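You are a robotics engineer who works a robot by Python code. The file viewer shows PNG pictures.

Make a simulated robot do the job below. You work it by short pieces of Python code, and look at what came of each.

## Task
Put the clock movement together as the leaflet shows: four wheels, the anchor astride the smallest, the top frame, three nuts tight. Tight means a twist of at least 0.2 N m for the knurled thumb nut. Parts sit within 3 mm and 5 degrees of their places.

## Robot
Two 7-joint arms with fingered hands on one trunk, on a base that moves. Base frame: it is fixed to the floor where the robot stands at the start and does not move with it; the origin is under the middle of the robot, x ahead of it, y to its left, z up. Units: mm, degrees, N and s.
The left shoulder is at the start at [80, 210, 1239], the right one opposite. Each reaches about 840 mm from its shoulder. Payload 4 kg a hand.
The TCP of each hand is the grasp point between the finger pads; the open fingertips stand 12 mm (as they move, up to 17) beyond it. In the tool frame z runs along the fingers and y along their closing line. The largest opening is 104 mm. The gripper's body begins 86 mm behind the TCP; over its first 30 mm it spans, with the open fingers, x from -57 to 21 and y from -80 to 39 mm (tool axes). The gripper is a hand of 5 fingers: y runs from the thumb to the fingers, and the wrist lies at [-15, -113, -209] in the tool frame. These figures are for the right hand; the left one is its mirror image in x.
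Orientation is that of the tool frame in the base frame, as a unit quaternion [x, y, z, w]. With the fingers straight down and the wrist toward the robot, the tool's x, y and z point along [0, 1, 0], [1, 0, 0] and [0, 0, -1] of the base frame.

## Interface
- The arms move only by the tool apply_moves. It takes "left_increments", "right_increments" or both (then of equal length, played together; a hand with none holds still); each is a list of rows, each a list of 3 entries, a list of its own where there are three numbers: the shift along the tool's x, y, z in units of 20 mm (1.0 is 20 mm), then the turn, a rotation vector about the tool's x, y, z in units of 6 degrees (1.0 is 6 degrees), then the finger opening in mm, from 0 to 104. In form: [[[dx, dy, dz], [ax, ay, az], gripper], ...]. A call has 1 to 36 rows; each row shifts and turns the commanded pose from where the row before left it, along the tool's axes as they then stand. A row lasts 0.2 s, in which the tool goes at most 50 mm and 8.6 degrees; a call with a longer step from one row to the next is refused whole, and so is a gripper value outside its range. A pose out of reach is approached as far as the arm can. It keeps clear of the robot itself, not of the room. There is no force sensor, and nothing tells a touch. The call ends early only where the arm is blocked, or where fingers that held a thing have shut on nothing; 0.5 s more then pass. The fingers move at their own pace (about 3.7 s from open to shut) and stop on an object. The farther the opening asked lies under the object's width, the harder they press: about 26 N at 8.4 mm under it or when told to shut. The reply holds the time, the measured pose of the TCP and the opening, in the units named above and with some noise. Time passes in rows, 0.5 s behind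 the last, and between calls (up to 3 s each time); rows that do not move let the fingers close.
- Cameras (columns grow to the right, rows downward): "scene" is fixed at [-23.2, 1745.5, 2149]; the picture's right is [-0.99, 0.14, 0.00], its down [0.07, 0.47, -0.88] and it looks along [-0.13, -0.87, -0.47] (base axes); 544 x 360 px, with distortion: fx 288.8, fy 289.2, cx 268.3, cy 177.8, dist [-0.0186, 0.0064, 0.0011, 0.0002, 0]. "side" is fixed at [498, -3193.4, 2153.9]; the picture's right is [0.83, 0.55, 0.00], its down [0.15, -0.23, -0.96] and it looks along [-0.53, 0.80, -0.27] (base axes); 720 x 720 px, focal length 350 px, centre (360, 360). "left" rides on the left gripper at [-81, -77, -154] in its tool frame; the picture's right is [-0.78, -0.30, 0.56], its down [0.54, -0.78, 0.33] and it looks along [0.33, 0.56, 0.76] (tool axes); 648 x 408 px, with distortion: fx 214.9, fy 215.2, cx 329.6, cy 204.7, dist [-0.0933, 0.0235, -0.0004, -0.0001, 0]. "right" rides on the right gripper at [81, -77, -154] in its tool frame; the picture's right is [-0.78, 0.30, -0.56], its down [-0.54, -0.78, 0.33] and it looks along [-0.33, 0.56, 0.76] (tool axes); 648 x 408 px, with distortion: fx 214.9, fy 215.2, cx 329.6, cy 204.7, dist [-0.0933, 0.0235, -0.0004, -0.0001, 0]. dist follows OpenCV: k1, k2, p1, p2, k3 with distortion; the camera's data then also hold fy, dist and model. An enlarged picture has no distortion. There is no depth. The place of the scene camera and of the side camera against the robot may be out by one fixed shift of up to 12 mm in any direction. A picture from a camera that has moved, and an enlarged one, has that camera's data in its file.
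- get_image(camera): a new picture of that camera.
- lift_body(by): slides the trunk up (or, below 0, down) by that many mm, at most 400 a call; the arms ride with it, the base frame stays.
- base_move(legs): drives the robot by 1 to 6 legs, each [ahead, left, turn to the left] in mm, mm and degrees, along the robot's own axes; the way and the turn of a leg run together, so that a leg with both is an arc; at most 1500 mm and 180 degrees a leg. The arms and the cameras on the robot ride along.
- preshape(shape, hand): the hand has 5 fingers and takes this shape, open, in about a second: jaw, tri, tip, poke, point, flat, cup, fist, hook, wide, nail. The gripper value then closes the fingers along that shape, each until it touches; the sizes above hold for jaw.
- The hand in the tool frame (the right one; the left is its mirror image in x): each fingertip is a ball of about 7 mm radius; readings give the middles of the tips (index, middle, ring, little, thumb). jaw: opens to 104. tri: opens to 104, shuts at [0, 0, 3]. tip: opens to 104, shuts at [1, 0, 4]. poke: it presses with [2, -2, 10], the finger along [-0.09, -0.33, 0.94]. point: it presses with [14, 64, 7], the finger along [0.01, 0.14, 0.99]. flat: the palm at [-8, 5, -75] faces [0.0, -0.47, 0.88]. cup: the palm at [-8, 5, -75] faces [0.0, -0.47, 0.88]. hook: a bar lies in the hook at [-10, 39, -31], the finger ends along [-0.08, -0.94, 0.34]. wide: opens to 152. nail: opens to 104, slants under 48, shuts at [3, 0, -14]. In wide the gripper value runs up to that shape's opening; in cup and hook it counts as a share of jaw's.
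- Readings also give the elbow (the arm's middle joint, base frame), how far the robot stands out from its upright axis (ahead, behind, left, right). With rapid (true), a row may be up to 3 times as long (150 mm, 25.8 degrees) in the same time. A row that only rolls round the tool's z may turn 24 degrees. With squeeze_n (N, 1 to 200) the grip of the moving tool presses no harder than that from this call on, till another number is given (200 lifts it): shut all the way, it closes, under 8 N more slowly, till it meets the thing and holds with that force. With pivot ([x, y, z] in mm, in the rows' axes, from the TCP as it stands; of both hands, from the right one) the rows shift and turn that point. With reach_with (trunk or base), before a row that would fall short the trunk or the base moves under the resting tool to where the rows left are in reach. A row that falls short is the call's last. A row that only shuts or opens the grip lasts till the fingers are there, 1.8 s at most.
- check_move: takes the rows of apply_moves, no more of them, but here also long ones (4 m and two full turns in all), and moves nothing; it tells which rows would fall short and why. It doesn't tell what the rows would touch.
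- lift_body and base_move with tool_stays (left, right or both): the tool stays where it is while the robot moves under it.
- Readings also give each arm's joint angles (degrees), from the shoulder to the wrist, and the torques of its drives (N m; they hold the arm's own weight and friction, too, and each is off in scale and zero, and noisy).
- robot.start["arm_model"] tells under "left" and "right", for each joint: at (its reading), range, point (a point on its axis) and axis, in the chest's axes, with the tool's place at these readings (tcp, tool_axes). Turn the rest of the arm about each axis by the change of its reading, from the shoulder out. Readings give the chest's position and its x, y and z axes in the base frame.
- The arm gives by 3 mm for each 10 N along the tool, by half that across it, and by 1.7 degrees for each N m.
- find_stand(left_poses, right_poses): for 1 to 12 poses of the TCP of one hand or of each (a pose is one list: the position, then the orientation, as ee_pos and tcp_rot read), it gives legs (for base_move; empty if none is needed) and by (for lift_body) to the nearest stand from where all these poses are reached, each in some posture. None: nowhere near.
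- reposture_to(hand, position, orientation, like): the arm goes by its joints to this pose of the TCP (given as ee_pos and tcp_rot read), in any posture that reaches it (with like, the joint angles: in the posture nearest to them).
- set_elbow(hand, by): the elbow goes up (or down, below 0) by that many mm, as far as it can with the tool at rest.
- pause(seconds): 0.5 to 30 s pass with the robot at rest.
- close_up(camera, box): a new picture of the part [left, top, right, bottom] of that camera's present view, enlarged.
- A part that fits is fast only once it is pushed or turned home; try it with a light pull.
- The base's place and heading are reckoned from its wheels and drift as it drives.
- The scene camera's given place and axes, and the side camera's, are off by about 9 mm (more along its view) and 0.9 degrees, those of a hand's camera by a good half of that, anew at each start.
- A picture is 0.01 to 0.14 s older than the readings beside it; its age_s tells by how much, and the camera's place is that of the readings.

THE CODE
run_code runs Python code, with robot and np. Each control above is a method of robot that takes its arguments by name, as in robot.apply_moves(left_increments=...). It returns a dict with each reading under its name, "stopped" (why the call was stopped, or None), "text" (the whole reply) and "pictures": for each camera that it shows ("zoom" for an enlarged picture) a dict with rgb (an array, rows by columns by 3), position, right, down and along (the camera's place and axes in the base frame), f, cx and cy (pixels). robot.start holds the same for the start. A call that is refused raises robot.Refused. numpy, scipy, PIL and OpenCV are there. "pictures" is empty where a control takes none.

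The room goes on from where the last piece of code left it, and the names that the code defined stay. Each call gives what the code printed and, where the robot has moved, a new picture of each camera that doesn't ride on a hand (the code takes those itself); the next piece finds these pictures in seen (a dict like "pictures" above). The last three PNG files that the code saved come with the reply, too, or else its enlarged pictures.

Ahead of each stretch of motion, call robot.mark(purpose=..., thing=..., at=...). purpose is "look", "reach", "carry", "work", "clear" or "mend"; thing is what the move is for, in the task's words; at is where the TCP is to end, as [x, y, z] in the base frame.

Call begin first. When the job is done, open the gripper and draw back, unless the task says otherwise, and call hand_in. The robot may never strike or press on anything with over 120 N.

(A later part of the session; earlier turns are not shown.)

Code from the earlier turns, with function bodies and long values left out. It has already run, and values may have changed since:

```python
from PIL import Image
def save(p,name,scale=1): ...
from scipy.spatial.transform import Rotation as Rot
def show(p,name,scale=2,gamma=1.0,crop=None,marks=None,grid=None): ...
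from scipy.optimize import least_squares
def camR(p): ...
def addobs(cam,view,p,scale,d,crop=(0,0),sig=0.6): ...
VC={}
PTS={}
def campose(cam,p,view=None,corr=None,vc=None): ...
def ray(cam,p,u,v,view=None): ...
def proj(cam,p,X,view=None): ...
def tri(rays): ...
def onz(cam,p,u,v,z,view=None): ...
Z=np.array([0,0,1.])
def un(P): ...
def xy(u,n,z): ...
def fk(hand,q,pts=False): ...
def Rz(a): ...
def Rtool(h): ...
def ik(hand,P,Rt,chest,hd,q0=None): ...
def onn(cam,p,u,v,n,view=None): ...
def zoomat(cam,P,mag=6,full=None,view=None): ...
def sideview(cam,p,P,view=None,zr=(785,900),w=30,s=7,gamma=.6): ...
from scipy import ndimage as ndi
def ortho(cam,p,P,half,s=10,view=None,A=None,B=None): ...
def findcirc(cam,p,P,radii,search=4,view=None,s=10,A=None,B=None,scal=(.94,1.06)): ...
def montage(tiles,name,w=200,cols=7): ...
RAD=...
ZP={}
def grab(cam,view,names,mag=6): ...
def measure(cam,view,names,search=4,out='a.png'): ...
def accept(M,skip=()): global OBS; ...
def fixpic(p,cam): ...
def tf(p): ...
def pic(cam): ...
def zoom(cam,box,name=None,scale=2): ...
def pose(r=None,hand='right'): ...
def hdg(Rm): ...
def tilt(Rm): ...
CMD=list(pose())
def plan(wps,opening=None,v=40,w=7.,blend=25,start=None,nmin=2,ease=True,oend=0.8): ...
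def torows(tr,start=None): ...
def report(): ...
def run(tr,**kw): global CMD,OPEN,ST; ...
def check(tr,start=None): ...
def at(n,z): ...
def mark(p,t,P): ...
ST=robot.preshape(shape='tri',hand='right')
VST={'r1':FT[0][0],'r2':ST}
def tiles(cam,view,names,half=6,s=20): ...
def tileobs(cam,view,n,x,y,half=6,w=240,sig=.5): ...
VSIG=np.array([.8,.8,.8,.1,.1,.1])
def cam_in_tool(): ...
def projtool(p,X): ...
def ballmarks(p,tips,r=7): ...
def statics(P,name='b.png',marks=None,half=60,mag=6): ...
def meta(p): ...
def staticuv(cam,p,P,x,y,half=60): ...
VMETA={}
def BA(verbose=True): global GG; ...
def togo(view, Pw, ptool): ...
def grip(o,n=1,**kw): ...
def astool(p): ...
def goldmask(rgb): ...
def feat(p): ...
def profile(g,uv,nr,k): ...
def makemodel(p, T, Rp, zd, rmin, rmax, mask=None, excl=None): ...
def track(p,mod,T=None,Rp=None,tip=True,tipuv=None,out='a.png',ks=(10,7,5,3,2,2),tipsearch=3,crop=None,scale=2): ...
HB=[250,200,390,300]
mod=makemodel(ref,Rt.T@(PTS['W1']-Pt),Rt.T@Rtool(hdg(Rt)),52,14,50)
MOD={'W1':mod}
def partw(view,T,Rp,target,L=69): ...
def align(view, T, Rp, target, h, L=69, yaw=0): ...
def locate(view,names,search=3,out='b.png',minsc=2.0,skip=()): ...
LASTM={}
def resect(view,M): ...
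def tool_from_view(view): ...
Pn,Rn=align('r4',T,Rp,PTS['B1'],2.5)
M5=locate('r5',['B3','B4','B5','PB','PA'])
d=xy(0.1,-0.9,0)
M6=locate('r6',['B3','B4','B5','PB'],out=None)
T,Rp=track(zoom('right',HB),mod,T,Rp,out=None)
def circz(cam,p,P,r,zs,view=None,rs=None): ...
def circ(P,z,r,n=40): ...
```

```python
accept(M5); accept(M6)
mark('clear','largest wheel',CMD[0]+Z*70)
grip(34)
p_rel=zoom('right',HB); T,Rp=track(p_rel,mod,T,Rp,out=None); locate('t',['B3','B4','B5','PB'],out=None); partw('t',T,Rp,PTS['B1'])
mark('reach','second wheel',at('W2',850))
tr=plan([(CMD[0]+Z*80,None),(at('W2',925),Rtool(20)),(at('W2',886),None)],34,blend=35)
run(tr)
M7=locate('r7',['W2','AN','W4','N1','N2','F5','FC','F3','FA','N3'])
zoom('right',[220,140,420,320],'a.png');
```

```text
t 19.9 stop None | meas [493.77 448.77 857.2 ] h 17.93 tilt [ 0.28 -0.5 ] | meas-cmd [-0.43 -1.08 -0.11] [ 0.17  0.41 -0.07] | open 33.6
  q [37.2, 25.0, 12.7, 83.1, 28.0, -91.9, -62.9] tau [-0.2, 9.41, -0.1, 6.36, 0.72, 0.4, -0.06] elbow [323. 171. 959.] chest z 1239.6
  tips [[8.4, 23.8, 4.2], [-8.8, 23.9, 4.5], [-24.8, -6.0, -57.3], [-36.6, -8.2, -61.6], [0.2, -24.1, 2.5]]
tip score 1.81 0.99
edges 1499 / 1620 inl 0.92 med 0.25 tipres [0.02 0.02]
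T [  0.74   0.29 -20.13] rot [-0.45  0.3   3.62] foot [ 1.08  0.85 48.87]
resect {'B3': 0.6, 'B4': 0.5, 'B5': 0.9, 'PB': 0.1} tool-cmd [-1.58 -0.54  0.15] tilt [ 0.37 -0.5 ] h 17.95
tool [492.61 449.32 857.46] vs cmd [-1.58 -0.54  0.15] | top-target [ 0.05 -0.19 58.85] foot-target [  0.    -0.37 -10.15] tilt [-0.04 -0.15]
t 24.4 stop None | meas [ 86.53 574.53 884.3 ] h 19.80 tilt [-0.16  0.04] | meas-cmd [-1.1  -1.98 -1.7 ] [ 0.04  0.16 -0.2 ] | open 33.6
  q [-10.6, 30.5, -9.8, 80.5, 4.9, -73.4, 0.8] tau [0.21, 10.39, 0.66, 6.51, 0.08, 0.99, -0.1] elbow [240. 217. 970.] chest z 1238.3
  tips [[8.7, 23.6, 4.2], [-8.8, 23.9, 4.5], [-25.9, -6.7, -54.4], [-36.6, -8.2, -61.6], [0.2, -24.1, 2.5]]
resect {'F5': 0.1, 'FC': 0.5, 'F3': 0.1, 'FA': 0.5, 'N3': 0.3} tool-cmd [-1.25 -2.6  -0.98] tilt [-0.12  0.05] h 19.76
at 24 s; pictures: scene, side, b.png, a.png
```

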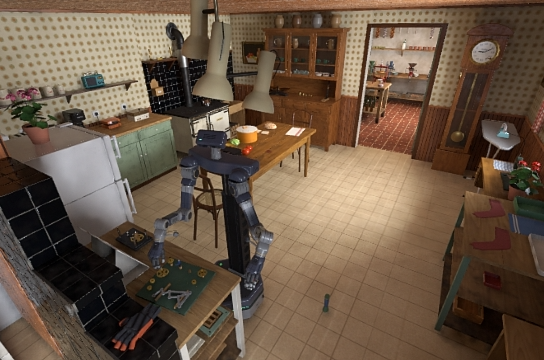

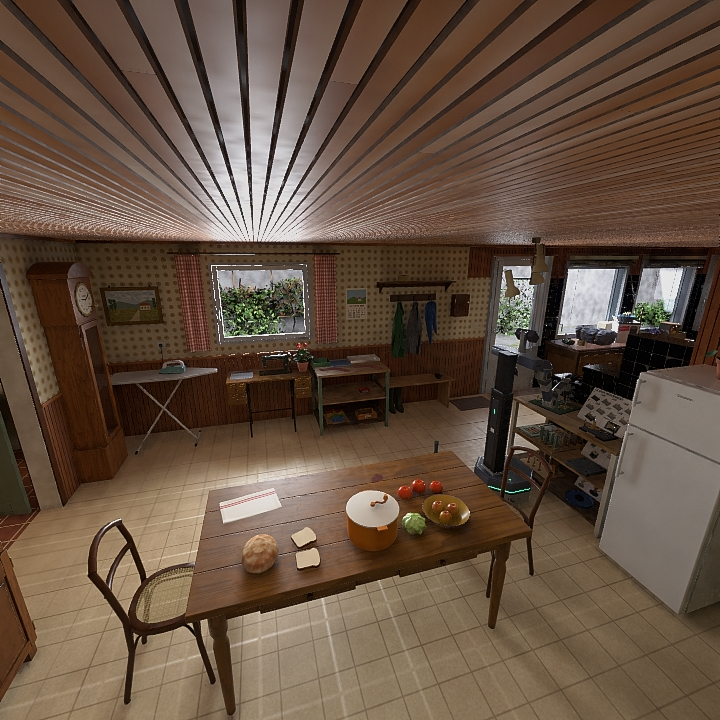

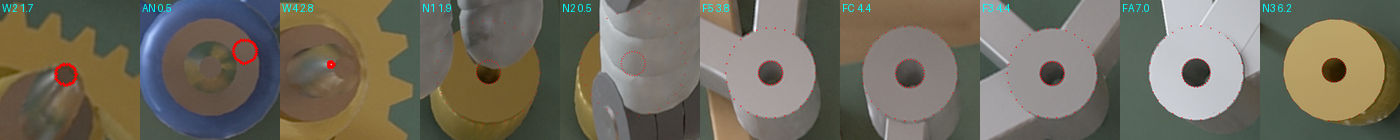

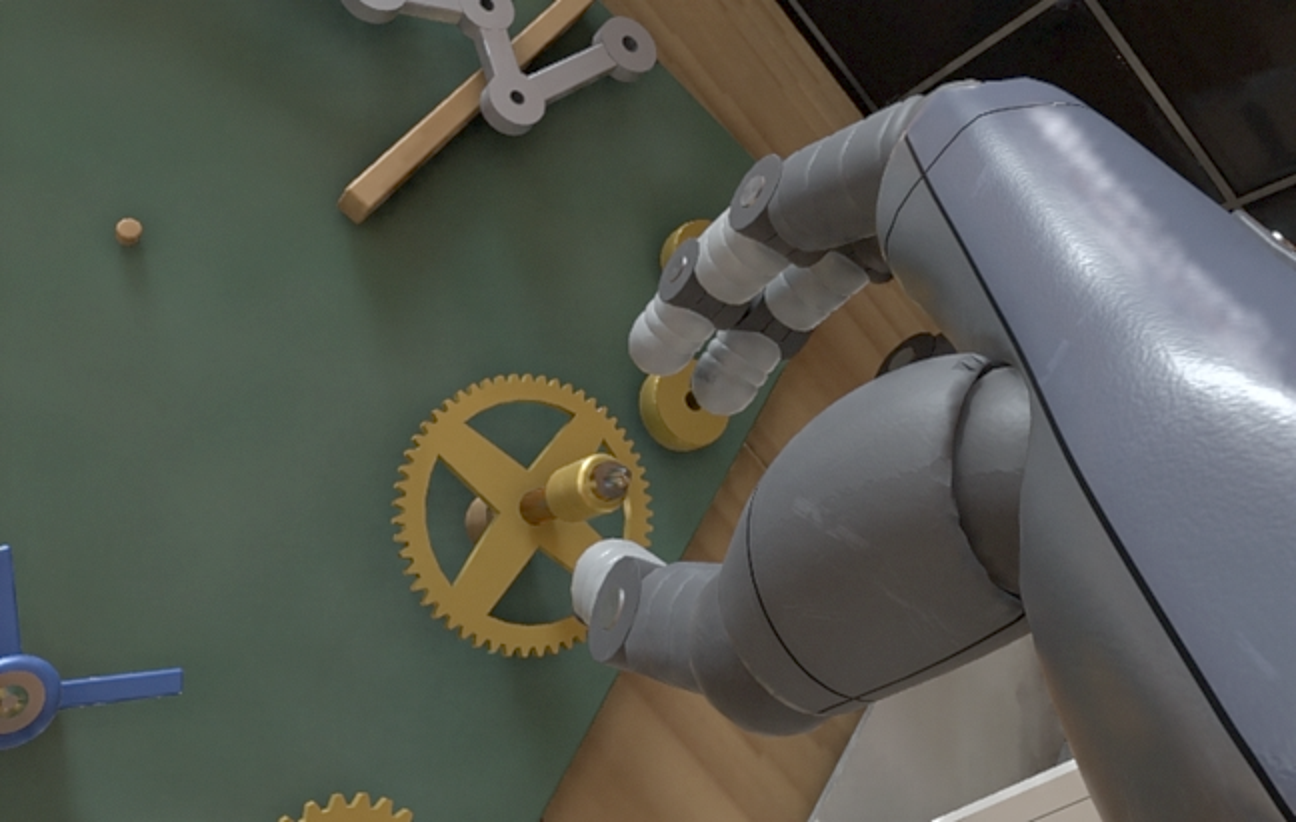

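```python
accept(M7); accept(measure('right','r7',['W2'],2,'/tmp/x.bmp'))
BA(['W2','W3','W4','AN'])
G=togo('r7',PTS['W2'],[0,1.3,-15])
run(plan([(G+Z*20,None),(G,None)],28,v=16,blend=8))
M8=locate('r8',['W2','F5','FC','F3','FA','N3','N1'],minsc=1.5)
Pt,Rt=tool_from_view('r8'); T=Rt.T@(PTS['W2']-Pt); print('in tool',T)
ref=zoom('right',HB); mod=makemodel(ref,T,Rt.T@Rtool(hdg(Rt)),46,14,39)
def prune(mod,a0=115,a1=158):
    an=np.degrees(np.arctan2(mod['X'][:,1],mod['X'][:,0])); k=~((an>a0)&(an<a1)); mod['X']=mod['X'][k];mod['X2']=mod['X2'][k]
prune(mod); MOD['W2']=mod
if np.hypot(T[0],T[1]-1.3)<1.0:
    grip(0,squeeze_n=10)
    T,Rp=track(zoom('right',HB),mod)
```

```text
W2 [-0.03 -0.2 ] 1.023 1.54 | 
rms 0.45 [] G [ 1.54 -1.29 -0.21]
right [ 5.25  1.77  3.8  -0.21  0.01 -0.01] [0.38 0.4  0.64 0.07 0.06 0.06]
r5 [ 0.26 -0.68  0.47  0.05 -0.05  0.02]
r6 [-0.53  0.44 -0.   -0.02 -0.03  0.1 ]
r7 [ 0.72 -0.03 -0.63 -0.   -0.06  0.07]
AN [ 41.74 478.55 864.84] [0.52 0.47 0.67]
W2 [ 87.73 576.71 864.82] [0.54 0.47 0.67]
W3 [-127.04  457.99  864.81] [0.61 0.59 0.67]
W4 [111.1  489.09 864.8 ] [0.5  0.45 0.67]
t 25.8 stop None | meas [ 87.98 576.36 852.6 ] h 19.80 tilt [-0.16  0.04] | meas-cmd [-1.33 -1.46  1.56] [ 0.04  0.16 -0.2 ] | open 29.8
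  q [-10.4, 28.4, -9.8, 76.9, 4.8, -67.6, 0.1] tau [0.39, 10.72, 0.64, 6.45, 0.11, 0.94, -0.12] elbow [242. 203. 964.] chest z 1238.3
  tips [[9.5, 20.8, 3.6], [-9.1, 21.4, 4.1], [-24.9, -7.2, -55.5], [-36.6, -8.2, -61.6], [0.3, -22.2, 2.8]]
resect {'F5': 0.3, 'FC': 0.3, 'F3': 0.3, 'FA': 0.5, 'N3': 0.2} tool-cmd [-1.03 -2.33  0.74] tilt [-0.08  0.07] h 19.76
in tool [  0.12   1.36 -13.03]
t 27.7 stop None | meas [ 88.9  576.37 850.4 ] h 19.80 tilt [-0.16  0.04] | meas-cmd [-0.41 -1.44 -0.64] [ 0.04  0.16 -0.2 ] | open 4.5
  q [-10.4, 28.4, -9.8, 76.7, 4.8, -67.5, 0.1] tau [-0.08, 10.56, 0.53, 6.94, 0.06, 0.99, -0.08] elbow [241. 203. 964.] chest z 1238.3
  tips [[9.5, 6.2, 3.7], [-9.0, 7.1, 3.7], [-23.4, -8.1, -60.7], [-35.6, -7.7, -67.2], [0.3, -11.4, 2.7]]
tip score 1.66 0.98
edges 1018 / 1233 inl 0.91 med 0.25 tipres [ 0.03 -0.03]
T [ -0.56  -0.31 -13.84] rot [-0.48  0.75  1.98] foot [ 0.34  0.29 55.16]
at 28 s; pictures: scene, side, b.png, a.png
```

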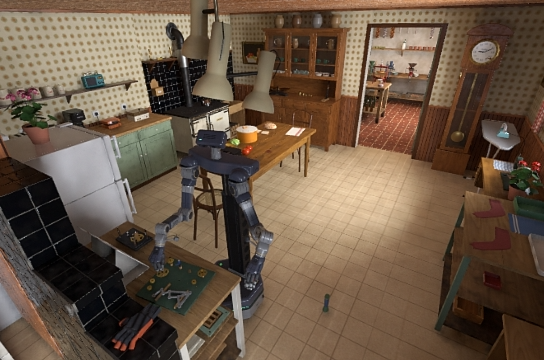

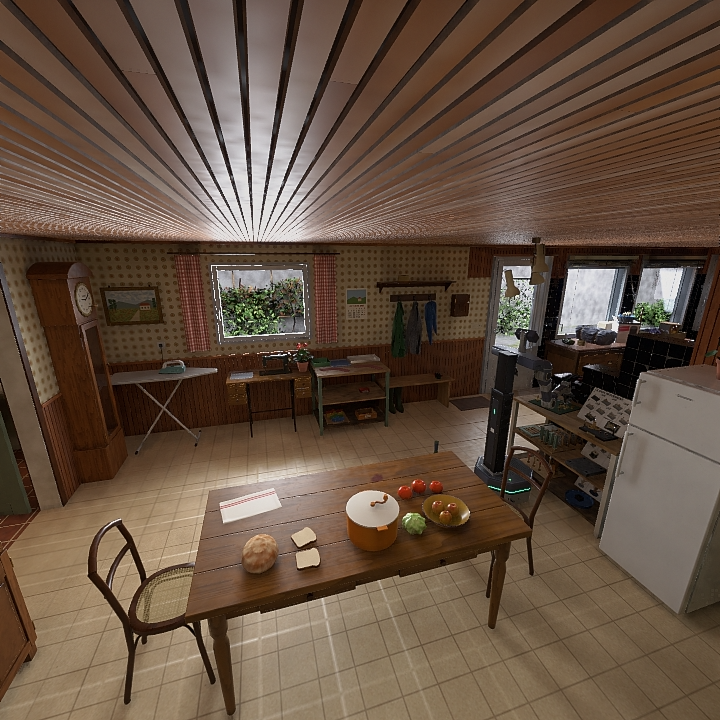

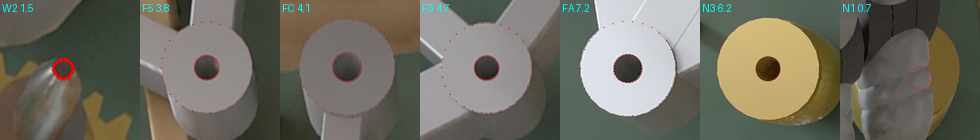

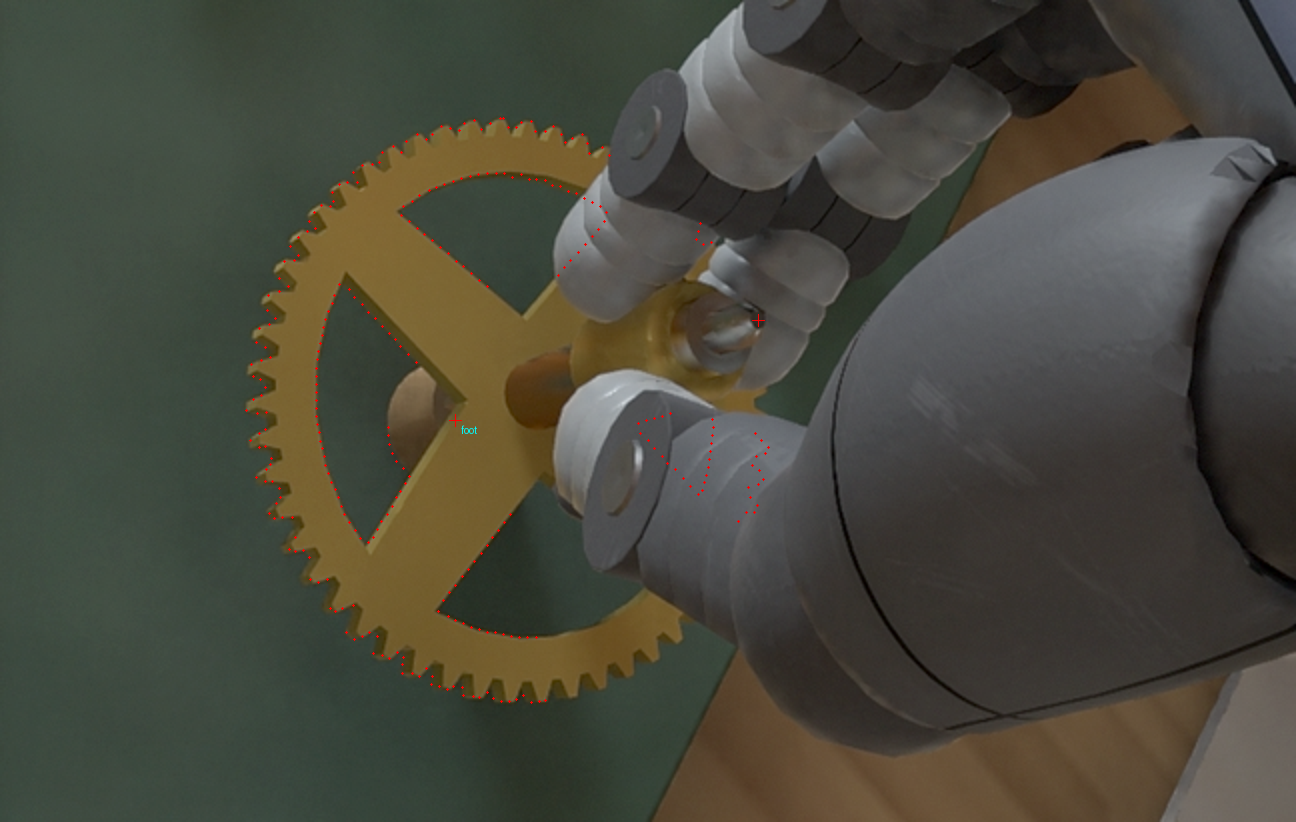

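```python
X=mod['X']; print('radius',np.percentile(np.hypot(X[:,0],X[:,1]),[90,95,98]))
k=np.hypot(X[:,0],X[:,1])>20; mod['X']=mod['X'][k]; mod['X2']=mod['X2'][k]
def unit(v): v=np.array(v,float); v[2]=0; return v/np.linalg.norm(v)
BIAS=xy(1.8,0.7,0.3)
def hold(tr,n=1): return tr+[tr[-1]]*n
P0=CMD[0].copy(); off=6*unit(PTS['B2']-PTS['B1'])+BIAS
mark('carry','second wheel',at('B2',864))
tr=plan([(P0+Z*14,None)],v=7,ease=False)
tr+=plan([(P0+Z*95,None),(xy(330,490,968),None),(at('B2',968)+off,Rtool(18)),(at('B2',886)+off,None)],start=tr[-1][:2],blend=40)
tr=hold(tr); print(len(tr)); c=check(tr)
if 'every row' in c['text']:
    run(tr)
    T,Rp=track(zoom('right',HB),mod,T,Rp)
    M9=locate('r9',['B3','B4','B5','PB','PA'])
    partw('r9',T,Rp,PTS['B2'])
    _=statics(at('B2',850),'c.png',marks=[PTS['B2']])
```

```text
radius [35.2  35.49 35.89]
21
check: every row is in reach
right fingertips at the last pose, as now bent (base frame): [[714.0, 0.0, 882.0], [731.0, -6.0, 882.0], [739.0, -26.0, 947.0], [750.0, -31.0, 953.0], [716.0, -20.0, 884.0]]
t 33.1 stop None | meas [543.   473.48 887.7 ] h 18.16 tilt [0.14 0.21] | meas-cmd [-0.94  0.34  1.4 ] [ 0.21 -0.14  0.16] | open 4.6
  q [41.6, 36.3, 11.9, 72.4, 27.8, -93.8, -65.2] tau [-0.3, 11.45, -0.13, 6.63, 0.81, 0.42, -0.02] elbow [366. 203. 984.] chest z 1238.0
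  tips [[8.9, 7.2, 4.1], [-9.0, 7.1, 3.7], [-24.9, -4.3, -65.2], [-37.4, -4.4, -71.2], [-0.3, -12.2, 2.4]]
tip score 2.14 1.0
edges 795 / 1112 inl 0.79 med 0.26 tipres [ 0.01 -0.  ]
T [ -0.49   0.04 -14.01] rot [0.69 0.23 3.24] foot [-0.19 -0.78 54.98]
resect {'B3': 0.4, 'B4': 0.2, 'B5': 0.6} tool-cmd [-1.26 -0.72  1.48] tilt [0.23 0.2 ] h 18.12
tool [542.68 472.43 887.78] vs cmd [-1.26 -0.72  1.48] | top-target [ 6.4   2.61 83.57] foot-target [ 6.64  1.98 14.58] tilt [ 0.21 -0.52]
at 33 s; pictures: scene, side, a.png, b.png, c.png
```

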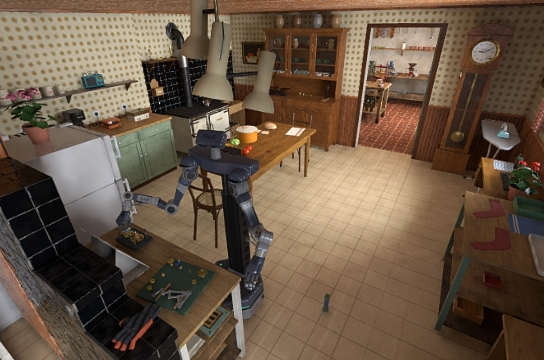

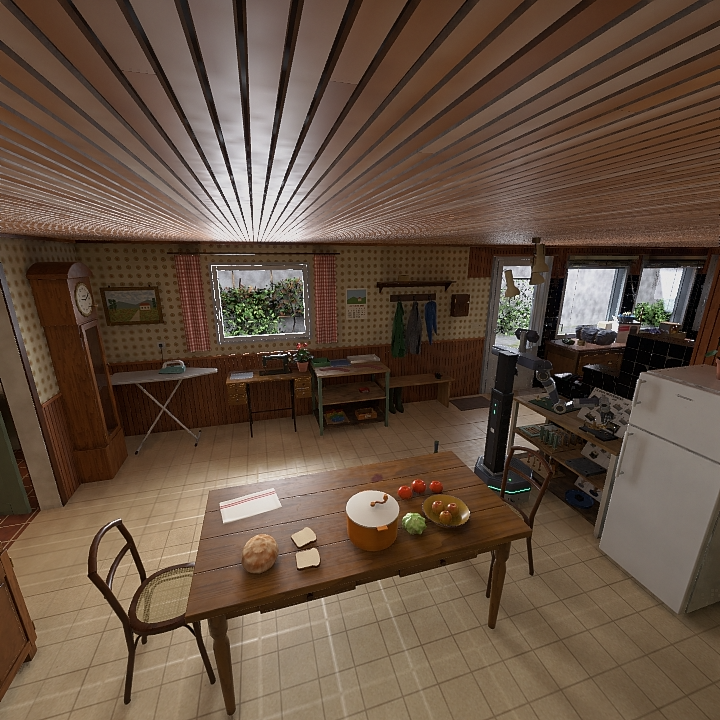

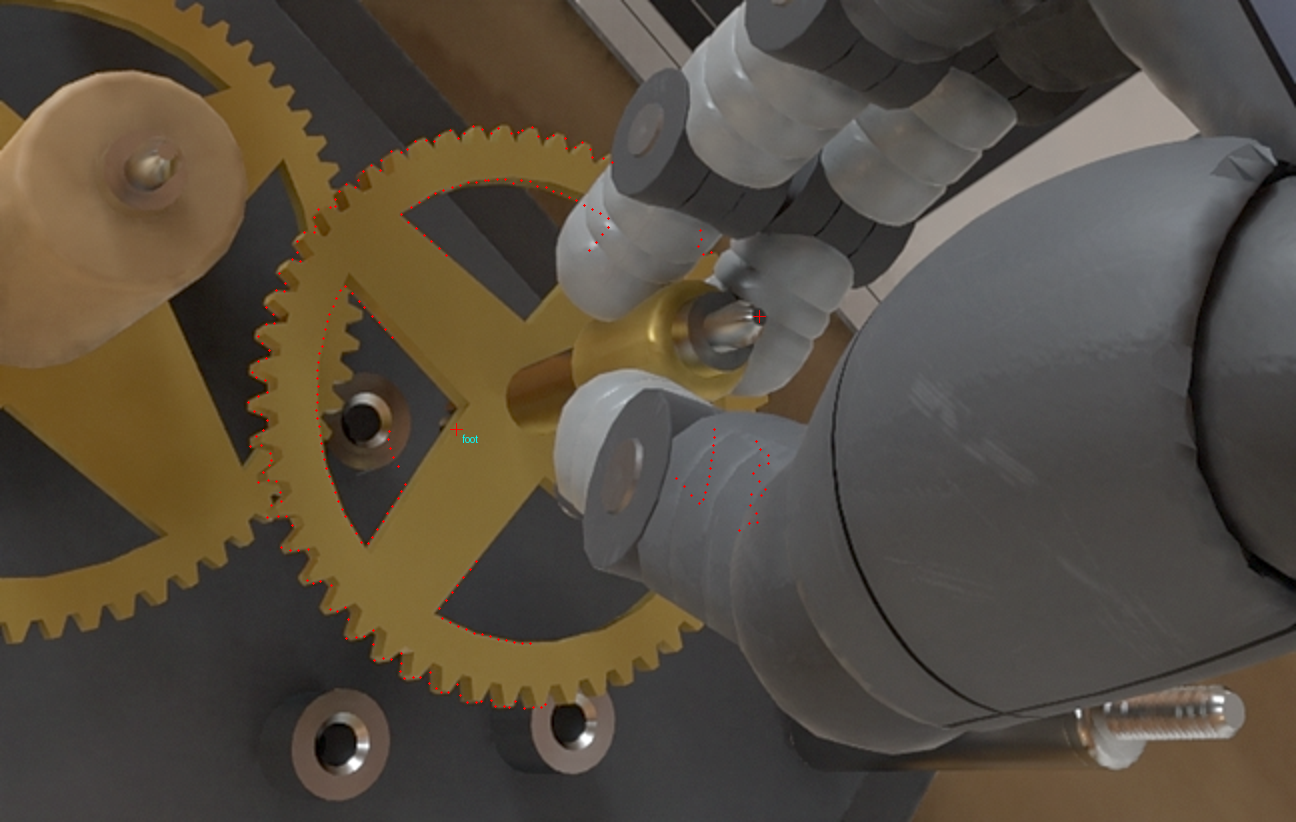

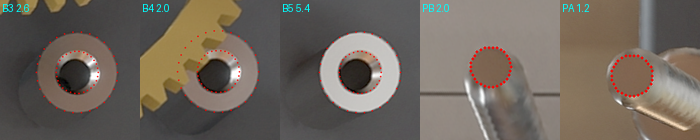

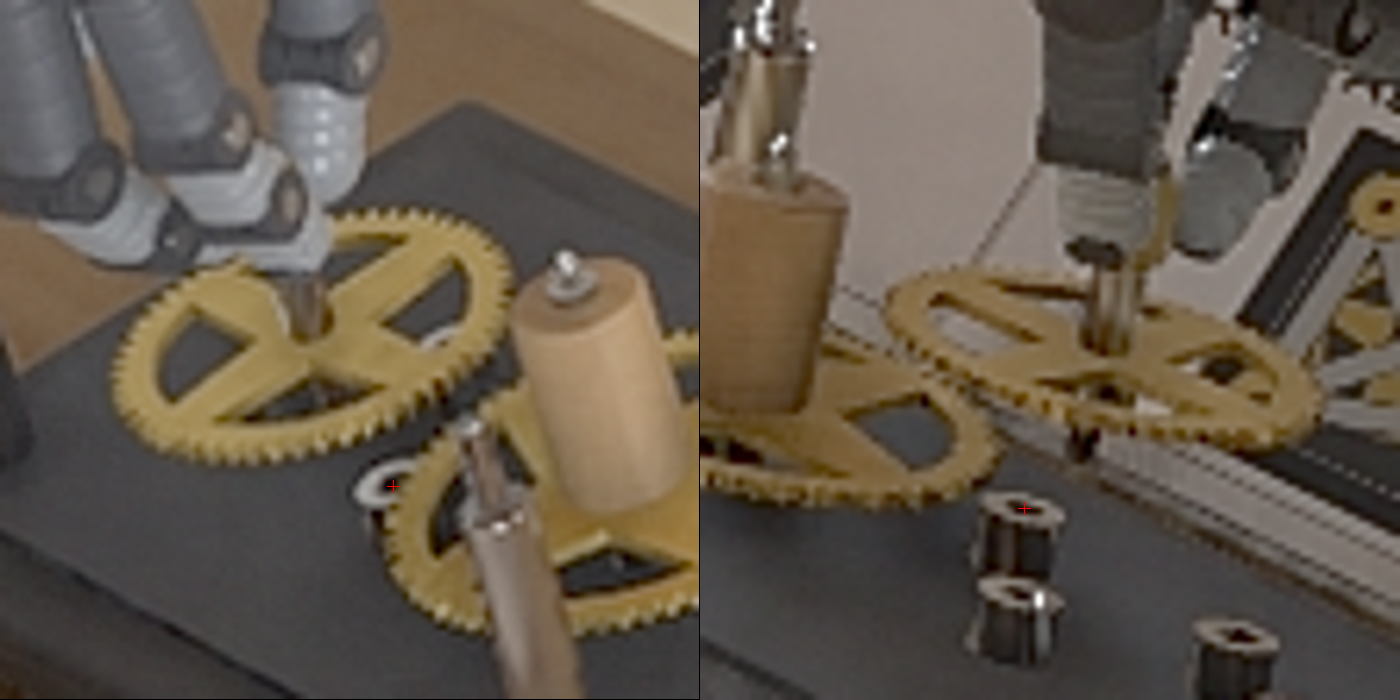

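```python
top,ax,foot=partw('r9',T,Rp,PTS['B2'])
ps=[zoomat('side',foot,6) for i in range(4)]; pa=dict(ps[0]); pa['rgb']=np.mean([p['rgb'] for p in ps],0).astype(np.uint8)
print(un(foot))
ph=zoomat('right',foot,6,view='r9')
Image.fromarray(np.hstack([sideview('side',pa,foot,zr=(812,860),w=16,s=16,gamma=.5),sideview('right',ph,foot,'r9',zr=(812,860),w=16,s=16,gamma=.5)])).save('a.png')
```

```text
tool [542.68 472.43 887.78] vs cmd [-1.26 -0.72  1.48] | top-target [ 6.4   2.61 83.57] foot-target [ 6.64  1.98 14.58] tilt [ 0.21 -0.52]
[543.32 471.93 832.8 ]
at 33 s; pictures: a.png
```

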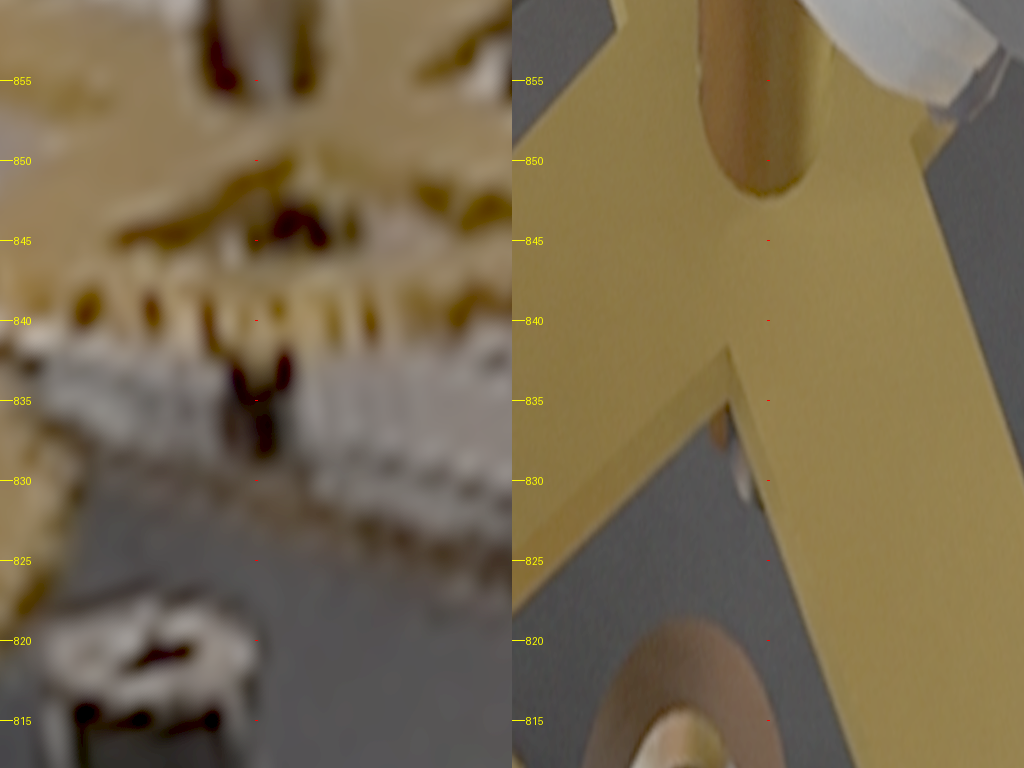

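```python
Pn,Rn=align('r9',T,Rp,PTS['B2'],3.5)
Pn=Pn+0.3*unit(PTS['B2']-PTS['B1'])
run(plan([(Pn,Rn)],v=8))
def look(view,names,target,out=None,minsc=1.5):
    global T,Rp
    M=locate(view,names,out=out and 'b.png',minsc=minsc); T,Rp=track(zoom('right',HB),mod,T,Rp,out=out); return partw(view,T,Rp,PTS[target])
top,ax,foot=look('r10',['B3','B5','PB','PA','PC'],'B2','a.png')
```

```text
t 34.1 stop None | meas [536.39 470.54 876.5 ] h 18.16 tilt [-0.03  0.51] | meas-cmd [-1.38 -0.25  1.27] [-0.01 -0.18  0.16] | open 4.8
  q [41.2, 34.4, 12.1, 72.9, 28.4, -92.4, -65.8] tau [-0.18, 11.42, -0.24, 6.31, 0.88, 0.5, -0.1] elbow [358. 198. 979.] chest z 1238.0
  tips [[9.2, 5.6, 4.6], [-9.0, 7.1, 3.7], [-24.9, -4.3, -65.2], [-37.4, -4.4, -71.2], [-1.0, -11.9, 1.9]]
resect {'B3': 0.2, 'B5': 0.4, 'PB': 0.3} tool-cmd [-0.85 -0.25  0.49] tilt [-0.01  0.53] h 18.10
tip score 2.18 0.97
edges 647 / 1112 inl 0.81 med 0.26 tipres [0.01 0.03]
T [ -0.75   0.13 -13.92] rot [ 0.48  1.55 -0.58] foot [ 1.11 -0.45 55.05]
tool [536.92 470.53 875.72] vs cmd [-0.85 -0.25  0.49] | top-target [ 0.91  0.82 71.42] foot-target [-0.69  0.32  2.44] tilt [-1.33 -0.41]
at 34 s; pictures: scene, side, b.png, a.png
```

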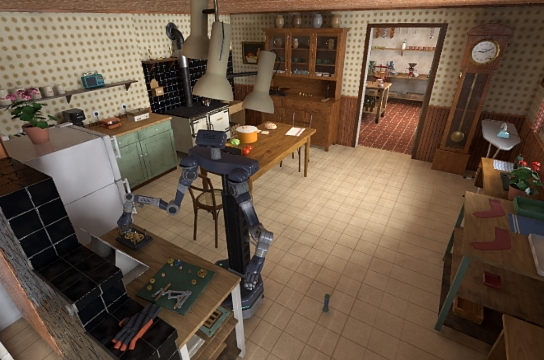

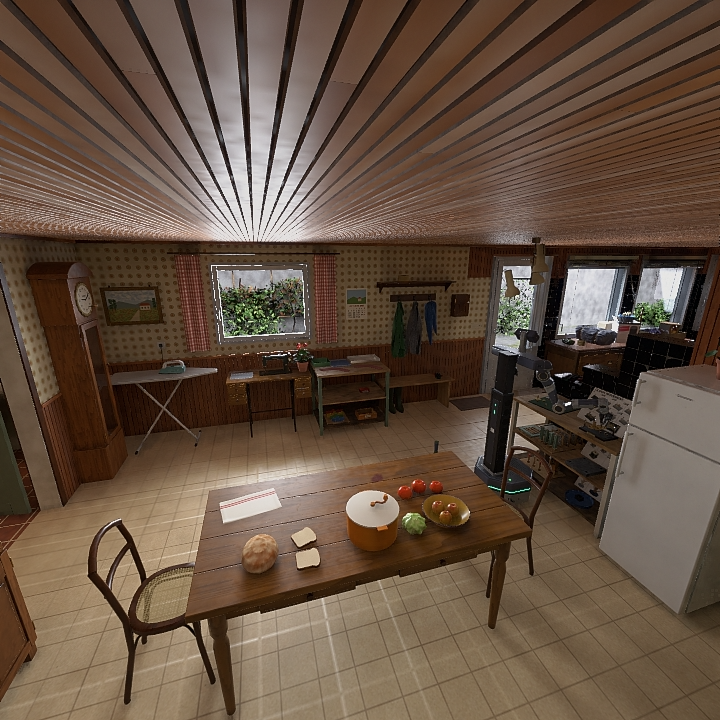

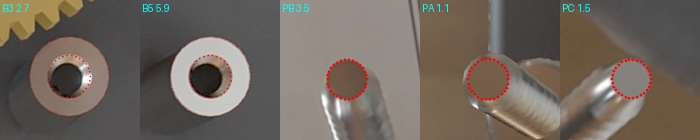

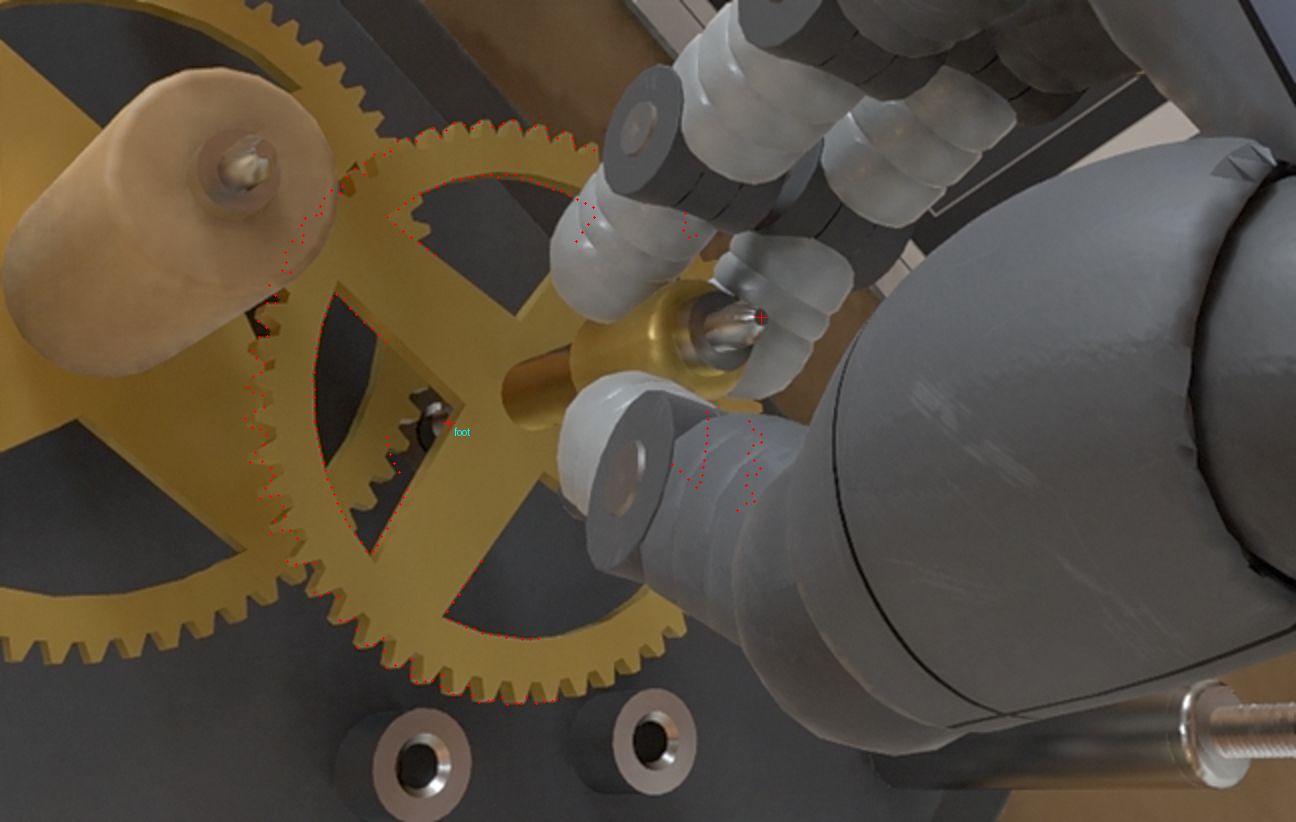

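```python
def insert(top,foot,target,extra=1.0):
    t=PTS[target]; df=(t-foot)*[1,1,0]; dg=(t-(top*.75+foot*.25))*[1,1,0]; h=top[2]-t[2]-58.9
    return run(plan([(CMD[0]+df*.6-Z*(h-11.3),None),(CMD[0]+df*.6-Z*(h-8.5),None),(CMD[0]+dg-Z*(h-5),None),(CMD[0]+dg-Z*(h+extra),None)],v=3.2,blend=.5,ease=False))
insert(top,foot,'B2')
top,ax,foot=look('r11',['B3','B5','B4','PB','PC'],'B2','a.png',1.3)
```

```text
t 35.4 stop None | meas [537.08 470.35 862.4 ] h 18.16 tilt [-0.09  0.61] | meas-cmd [-0.18  0.26  0.69] [ 0.09 -0.12  0.16] | open 4.9
  q [41.2, 33.4, 12.2, 71.7, 28.6, -90.5, -67.0] tau [0.18, 9.85, -0.04, 5.66, 0.55, 0.38, -0.13] elbow [355. 194. 977.] chest z 1238.1
  tips [[9.2, 5.6, 4.6], [-9.7, 5.7, 3.9], [-24.9, -4.3, -65.2], [-37.4, -4.4, -71.2], [-1.0, -11.9, 1.9]]
resect {'B3': 0.2, 'B5': 0.2, 'B4': 0.2, 'PB': 0.3} tool-cmd [-0.81 -0.27  0.94] tilt [-0.02  0.64] h 18.14
tip score 2.04 1.02
edges 556 / 1112 inl 0.81 med 0.25 tipres [-0.02  0.04]
T [ -0.26   0.01 -14.32] rot [ 0.35  0.38 -0.74] foot [ 0.19 -0.42 54.68]
tool [536.45 469.82 862.65] vs cmd [-0.81 -0.27  0.94] | top-target [ 0.02 -0.19 58.75] foot-target [ -0.29   0.03 -10.25] tilt [-0.26  0.18]
at 35 s; pictures: scene, side, b.png, a.png
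```

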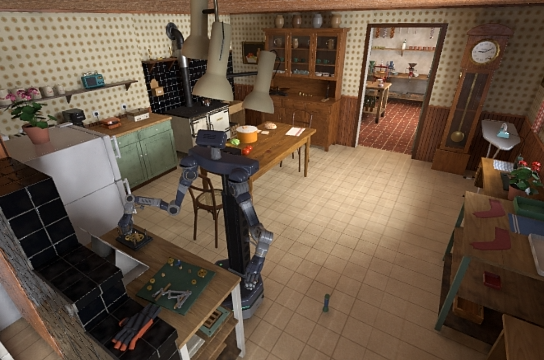

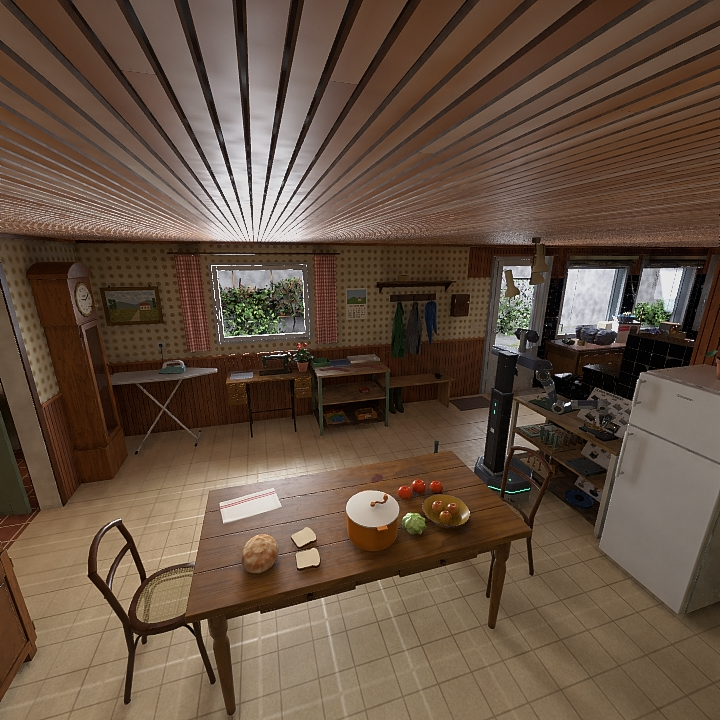

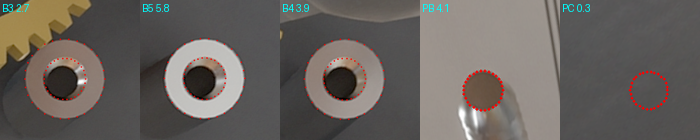

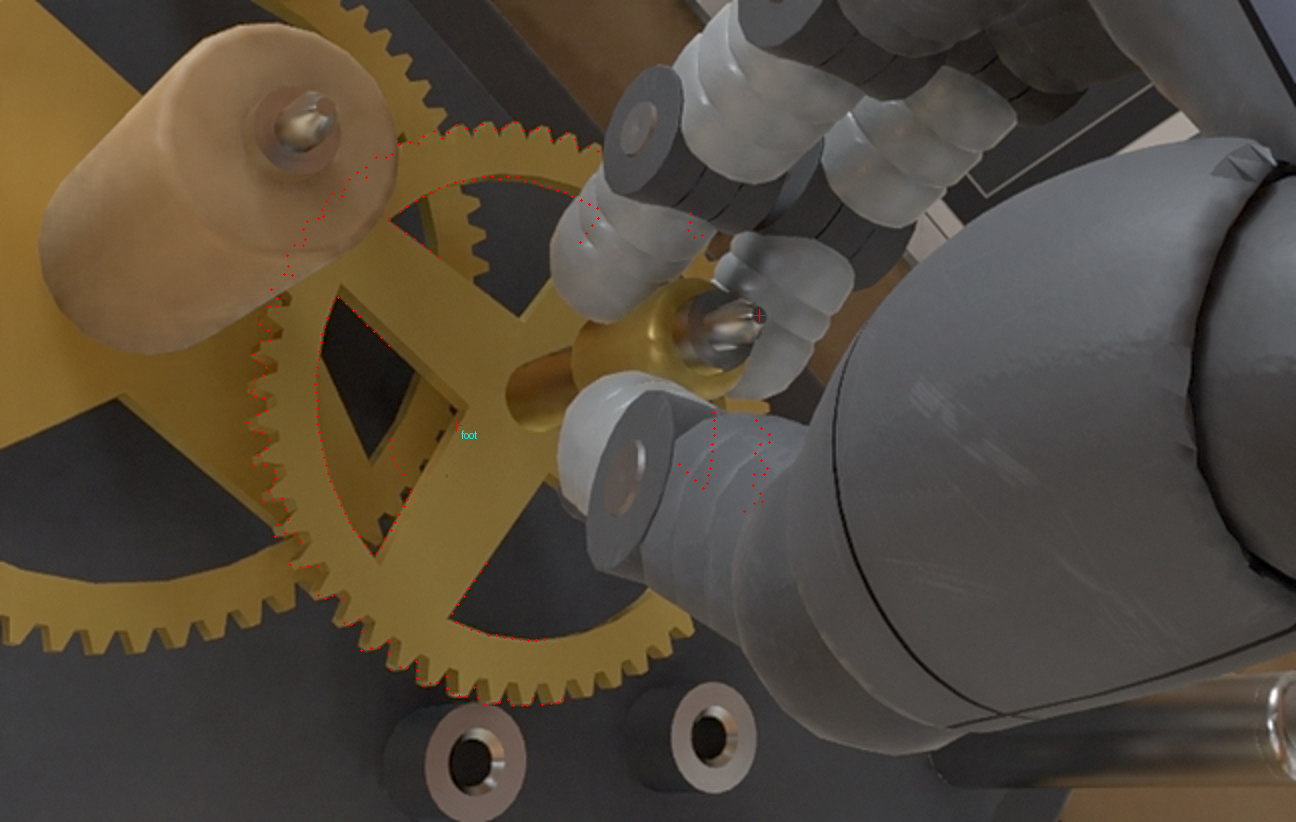

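```python
accept(LASTM['r11']); accept(M8)
mark('clear','second wheel',CMD[0]+Z*70)
grip(24)
top,ax,foot=look('t',['B3','B5','B4','PB'],'B2')
mark('reach','third wheel',at('W3',850))
tr=hold(plan([(CMD[0]+Z*70,None),(at('W3',922)+BIAS,Rtool(35)),(at('W3',886)+BIAS,None)],24,blend=35))
run(tr)
M=locate('r12',['W3','AN','W4','N3','FA','FB','F1'],minsc=1.4)
zoom('right',[220,140,420,320],'a.png');
```

```text
t 36.9 stop None | meas [537.31 469.35 862.6 ] h 18.16 tilt [-0.13  0.45] | meas-cmd [ 0.05 -0.74  0.89] [-0.07 -0.08  0.16] | open 25.6
  q [41.2, 33.3, 12.2, 71.6, 28.5, -90.5, -67.0] tau [-0.03, 11.25, -0.12, 6.44, 0.78, 0.34, -0.05] elbow [354. 190. 975.] chest z 1238.0
  tips [[8.9, 19.2, 3.8], [-7.8, 19.6, 3.8], [-25.6, -6.9, -56.9], [-35.8, -8.1, -62.3], [0.0, -19.6, 2.5]]
resect {'B3': 0.3, 'B5': 0.3, 'B4': 0.7, 'PB': 0.3} tool-cmd [-0.73 -0.47 -0.18] tilt [-0.09  0.52] h 18.15
tip score 1.42 0.99
edges 708 / 1112 inl 0.86 med 0.25 tipres [-0.01  0.03]
T [  0.01   0.46 -15.38] rot [ 0.49  0.08 -0.83] foot [ 0.11 -0.13 53.62]
tool [536.53 469.62 861.53] vs cmd [-0.73 -0.47 -0.18] | top-target [-0.28 -0.04 58.68] foot-target [ -0.29  -0.01 -10.32] tilt [-0.01  0.03]
t 41.9 stop None | meas [-125.41  456.14  886.1 ] h 34.93 tilt [0. 0.] | meas-cmd [-0.17 -2.55 -0.2 ] [ 0.    0.   -0.07] | open 25.6
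  q [-31.9, 34.8, -23.5, 76.7, 1.0, -73.8, 20.5] tau [0.0, 10.79, 1.14, 6.79, -0.29, 0.85, -0.07] elbow [187. 219. 983.] chest z 1238.3
  tips [[8.9, 19.2, 3.8], [-7.8, 19.6, 3.8], [-25.4, -7.2, -55.6], [-35.5, -8.8, -62.2], [0.0, -19.6, 2.5]]
resect {'AN': 0.3, 'N3': 0.5} tool-cmd [-1.12 -1.77 -0.4 ] tilt [ 0.02 -0.01] h 34.90
at 42 s; pictures: scene, side, b.png, a.png
```

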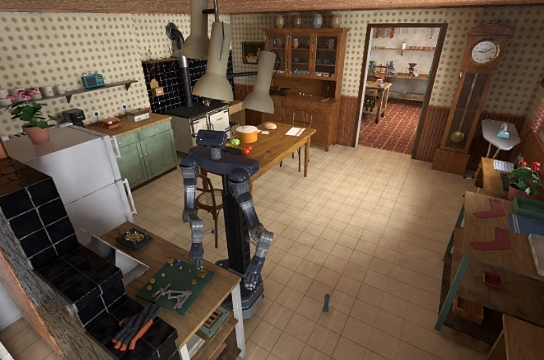

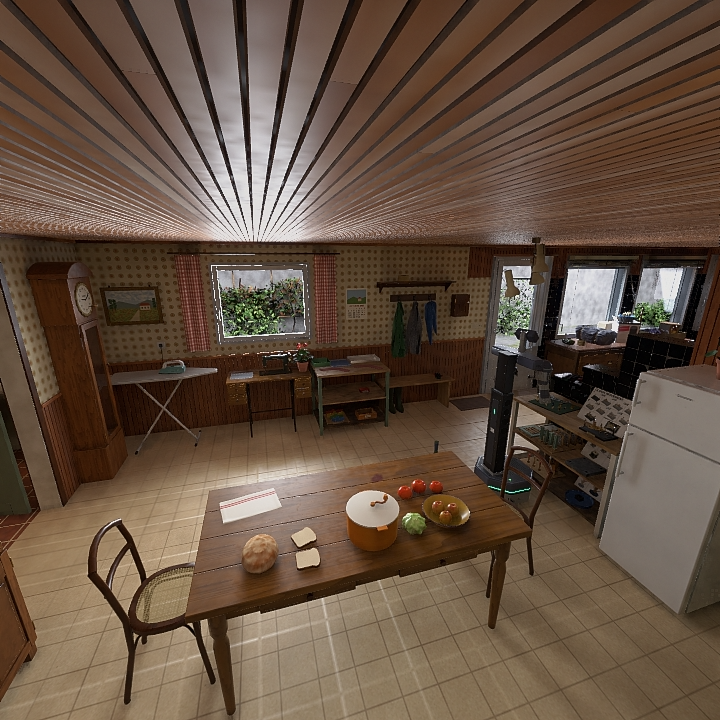

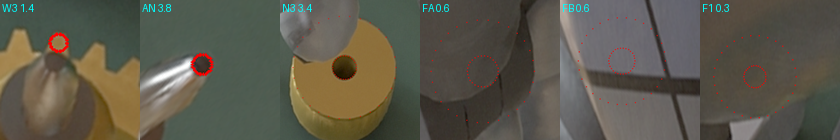

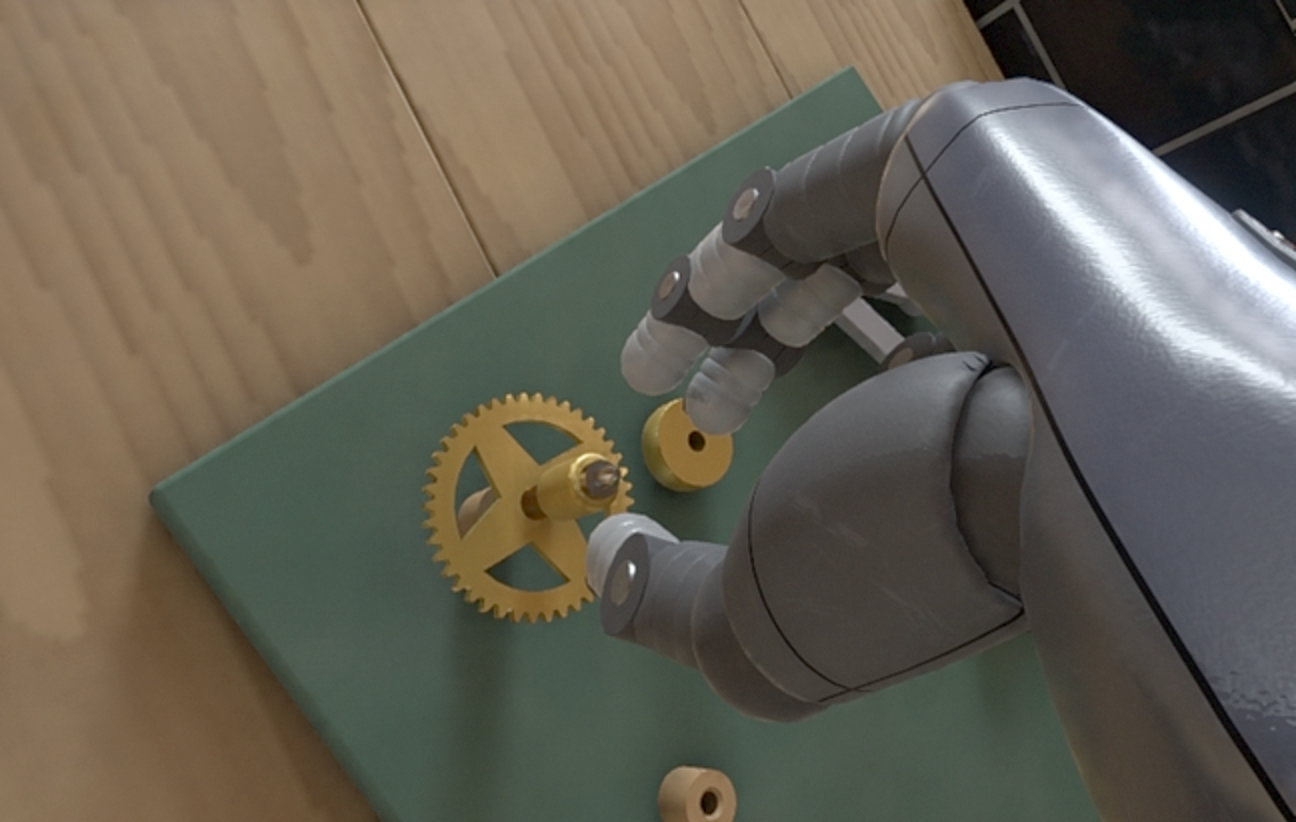

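```python
def refine(view,names,search=.8,minsc=.8,out=None):
    M=dict(LASTM[view]); tl=[]
    for n in names:
        if n not in ZP[view]: continue
        p=ZP[view][n]; P,k,sc,vis=findcirc('right',p,PTS[n],RAD[n],search,view,s=20 if RAD[n][0]<3 else 10); tl.append(('%s %.1f %.2f'%(n,sc,k),vis))
        if sc>minsc and abs(k-1)<.12: M[n]=('right',view,meta(p),n,*proj('right',p,P,view),.5)
    if out: montage(tl,out,140,10)
    LASTM[view]=M; return resect(view,M)
refine('r12',['W3'])
G=togo('r12',PTS['W3'],[-.1,.6,-15])
run(hold(plan([(G+Z*20,None),(G,None)],24,v=16,blend=8)))
locate('r13',['W3','AN','N3'],minsc=1.5,skip=['W3'],out=None); refine('r13',['W3','AN','N3'],1.2,out='b.png')
Pt,Rt=tool_from_view('r13'); T=Rt.T@(PTS['W3']-Pt); print('in tool',T)
ref=zoom('right',HB); mod=makemodel(ref,T,Rt.T@Rtool(hdg(Rt)),40,12,30); prune(mod); MOD['W3']=mod
if np.hypot(T[0],T[1]-.6)<1.0:
    grip(0,squeeze_n=10)
    T,Rp=track(zoom('right',HB),mod)
```

```text
resect {'AN': 0.5, 'N3': 0.9, 'W3': 0.7} tool-cmd [-1.2  -1.92 -0.44] tilt [0.05 0.01] h 34.93
t 44.0 stop None | meas [-124.34  458.7   851.1 ] h 34.93 tilt [0. 0.] | meas-cmd [ 1.22 -0.67  0.86] [ 0.    0.   -0.07] | open 25.6
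  q [-31.9, 32.4, -23.8, 72.8, 0.0, -67.6, 21.0] tau [0.12, 10.65, 1.15, 6.93, -0.24, 0.8, -0.11] elbow [194. 205. 978.] chest z 1238.2
  tips [[8.9, 19.2, 3.8], [-7.8, 19.6, 3.8], [-25.4, -7.2, -55.6], [-35.5, -8.8, -62.2], [0.0, -19.6, 2.5]]
resect {'AN': 0.3, 'N3': 0.2} tool-cmd [-0.87 -1.38 -0.37] tilt [-0.02  0.08] h 34.93
resect {'AN': 0.4, 'N3': 1.0, 'W3': 0.7} tool-cmd [-1.03 -1.54 -0.39] tilt [0.02 0.11] h 34.93
in tool [  0.25   0.41 -14.95]
t 45.7 stop None | meas [-124.13  458.76  850.6 ] h 34.93 tilt [0. 0.] | meas-cmd [ 1.44 -0.61  0.36] [ 0.    0.   -0.07] | open 6.9
  q [-31.9, 32.4, -23.8, 72.8, -0.1, -67.6, 21.0] tau [0.01, 10.75, 1.06, 7.13, -0.26, 0.92, -0.07] elbow [194. 205. 978.] chest z 1238.2
  tips [[9.2, 8.1, 3.4], [-8.6, 7.9, 3.9], [-24.5, -7.2, -60.0], [-36.3, -7.1, -65.8], [-0.6, -11.4, 2.0]]
tip score 0.96 0.77
edges 636 / 867 inl 0.62 med 0.5 tipres [ 0.09 -0.05]
T [  1.65  -0.39 -14.28] rot [-2.4  -2.92  1.76] foot [-1.91  2.44 54.57]
at 46 s; pictures: scene, side, b.png, a.png
```

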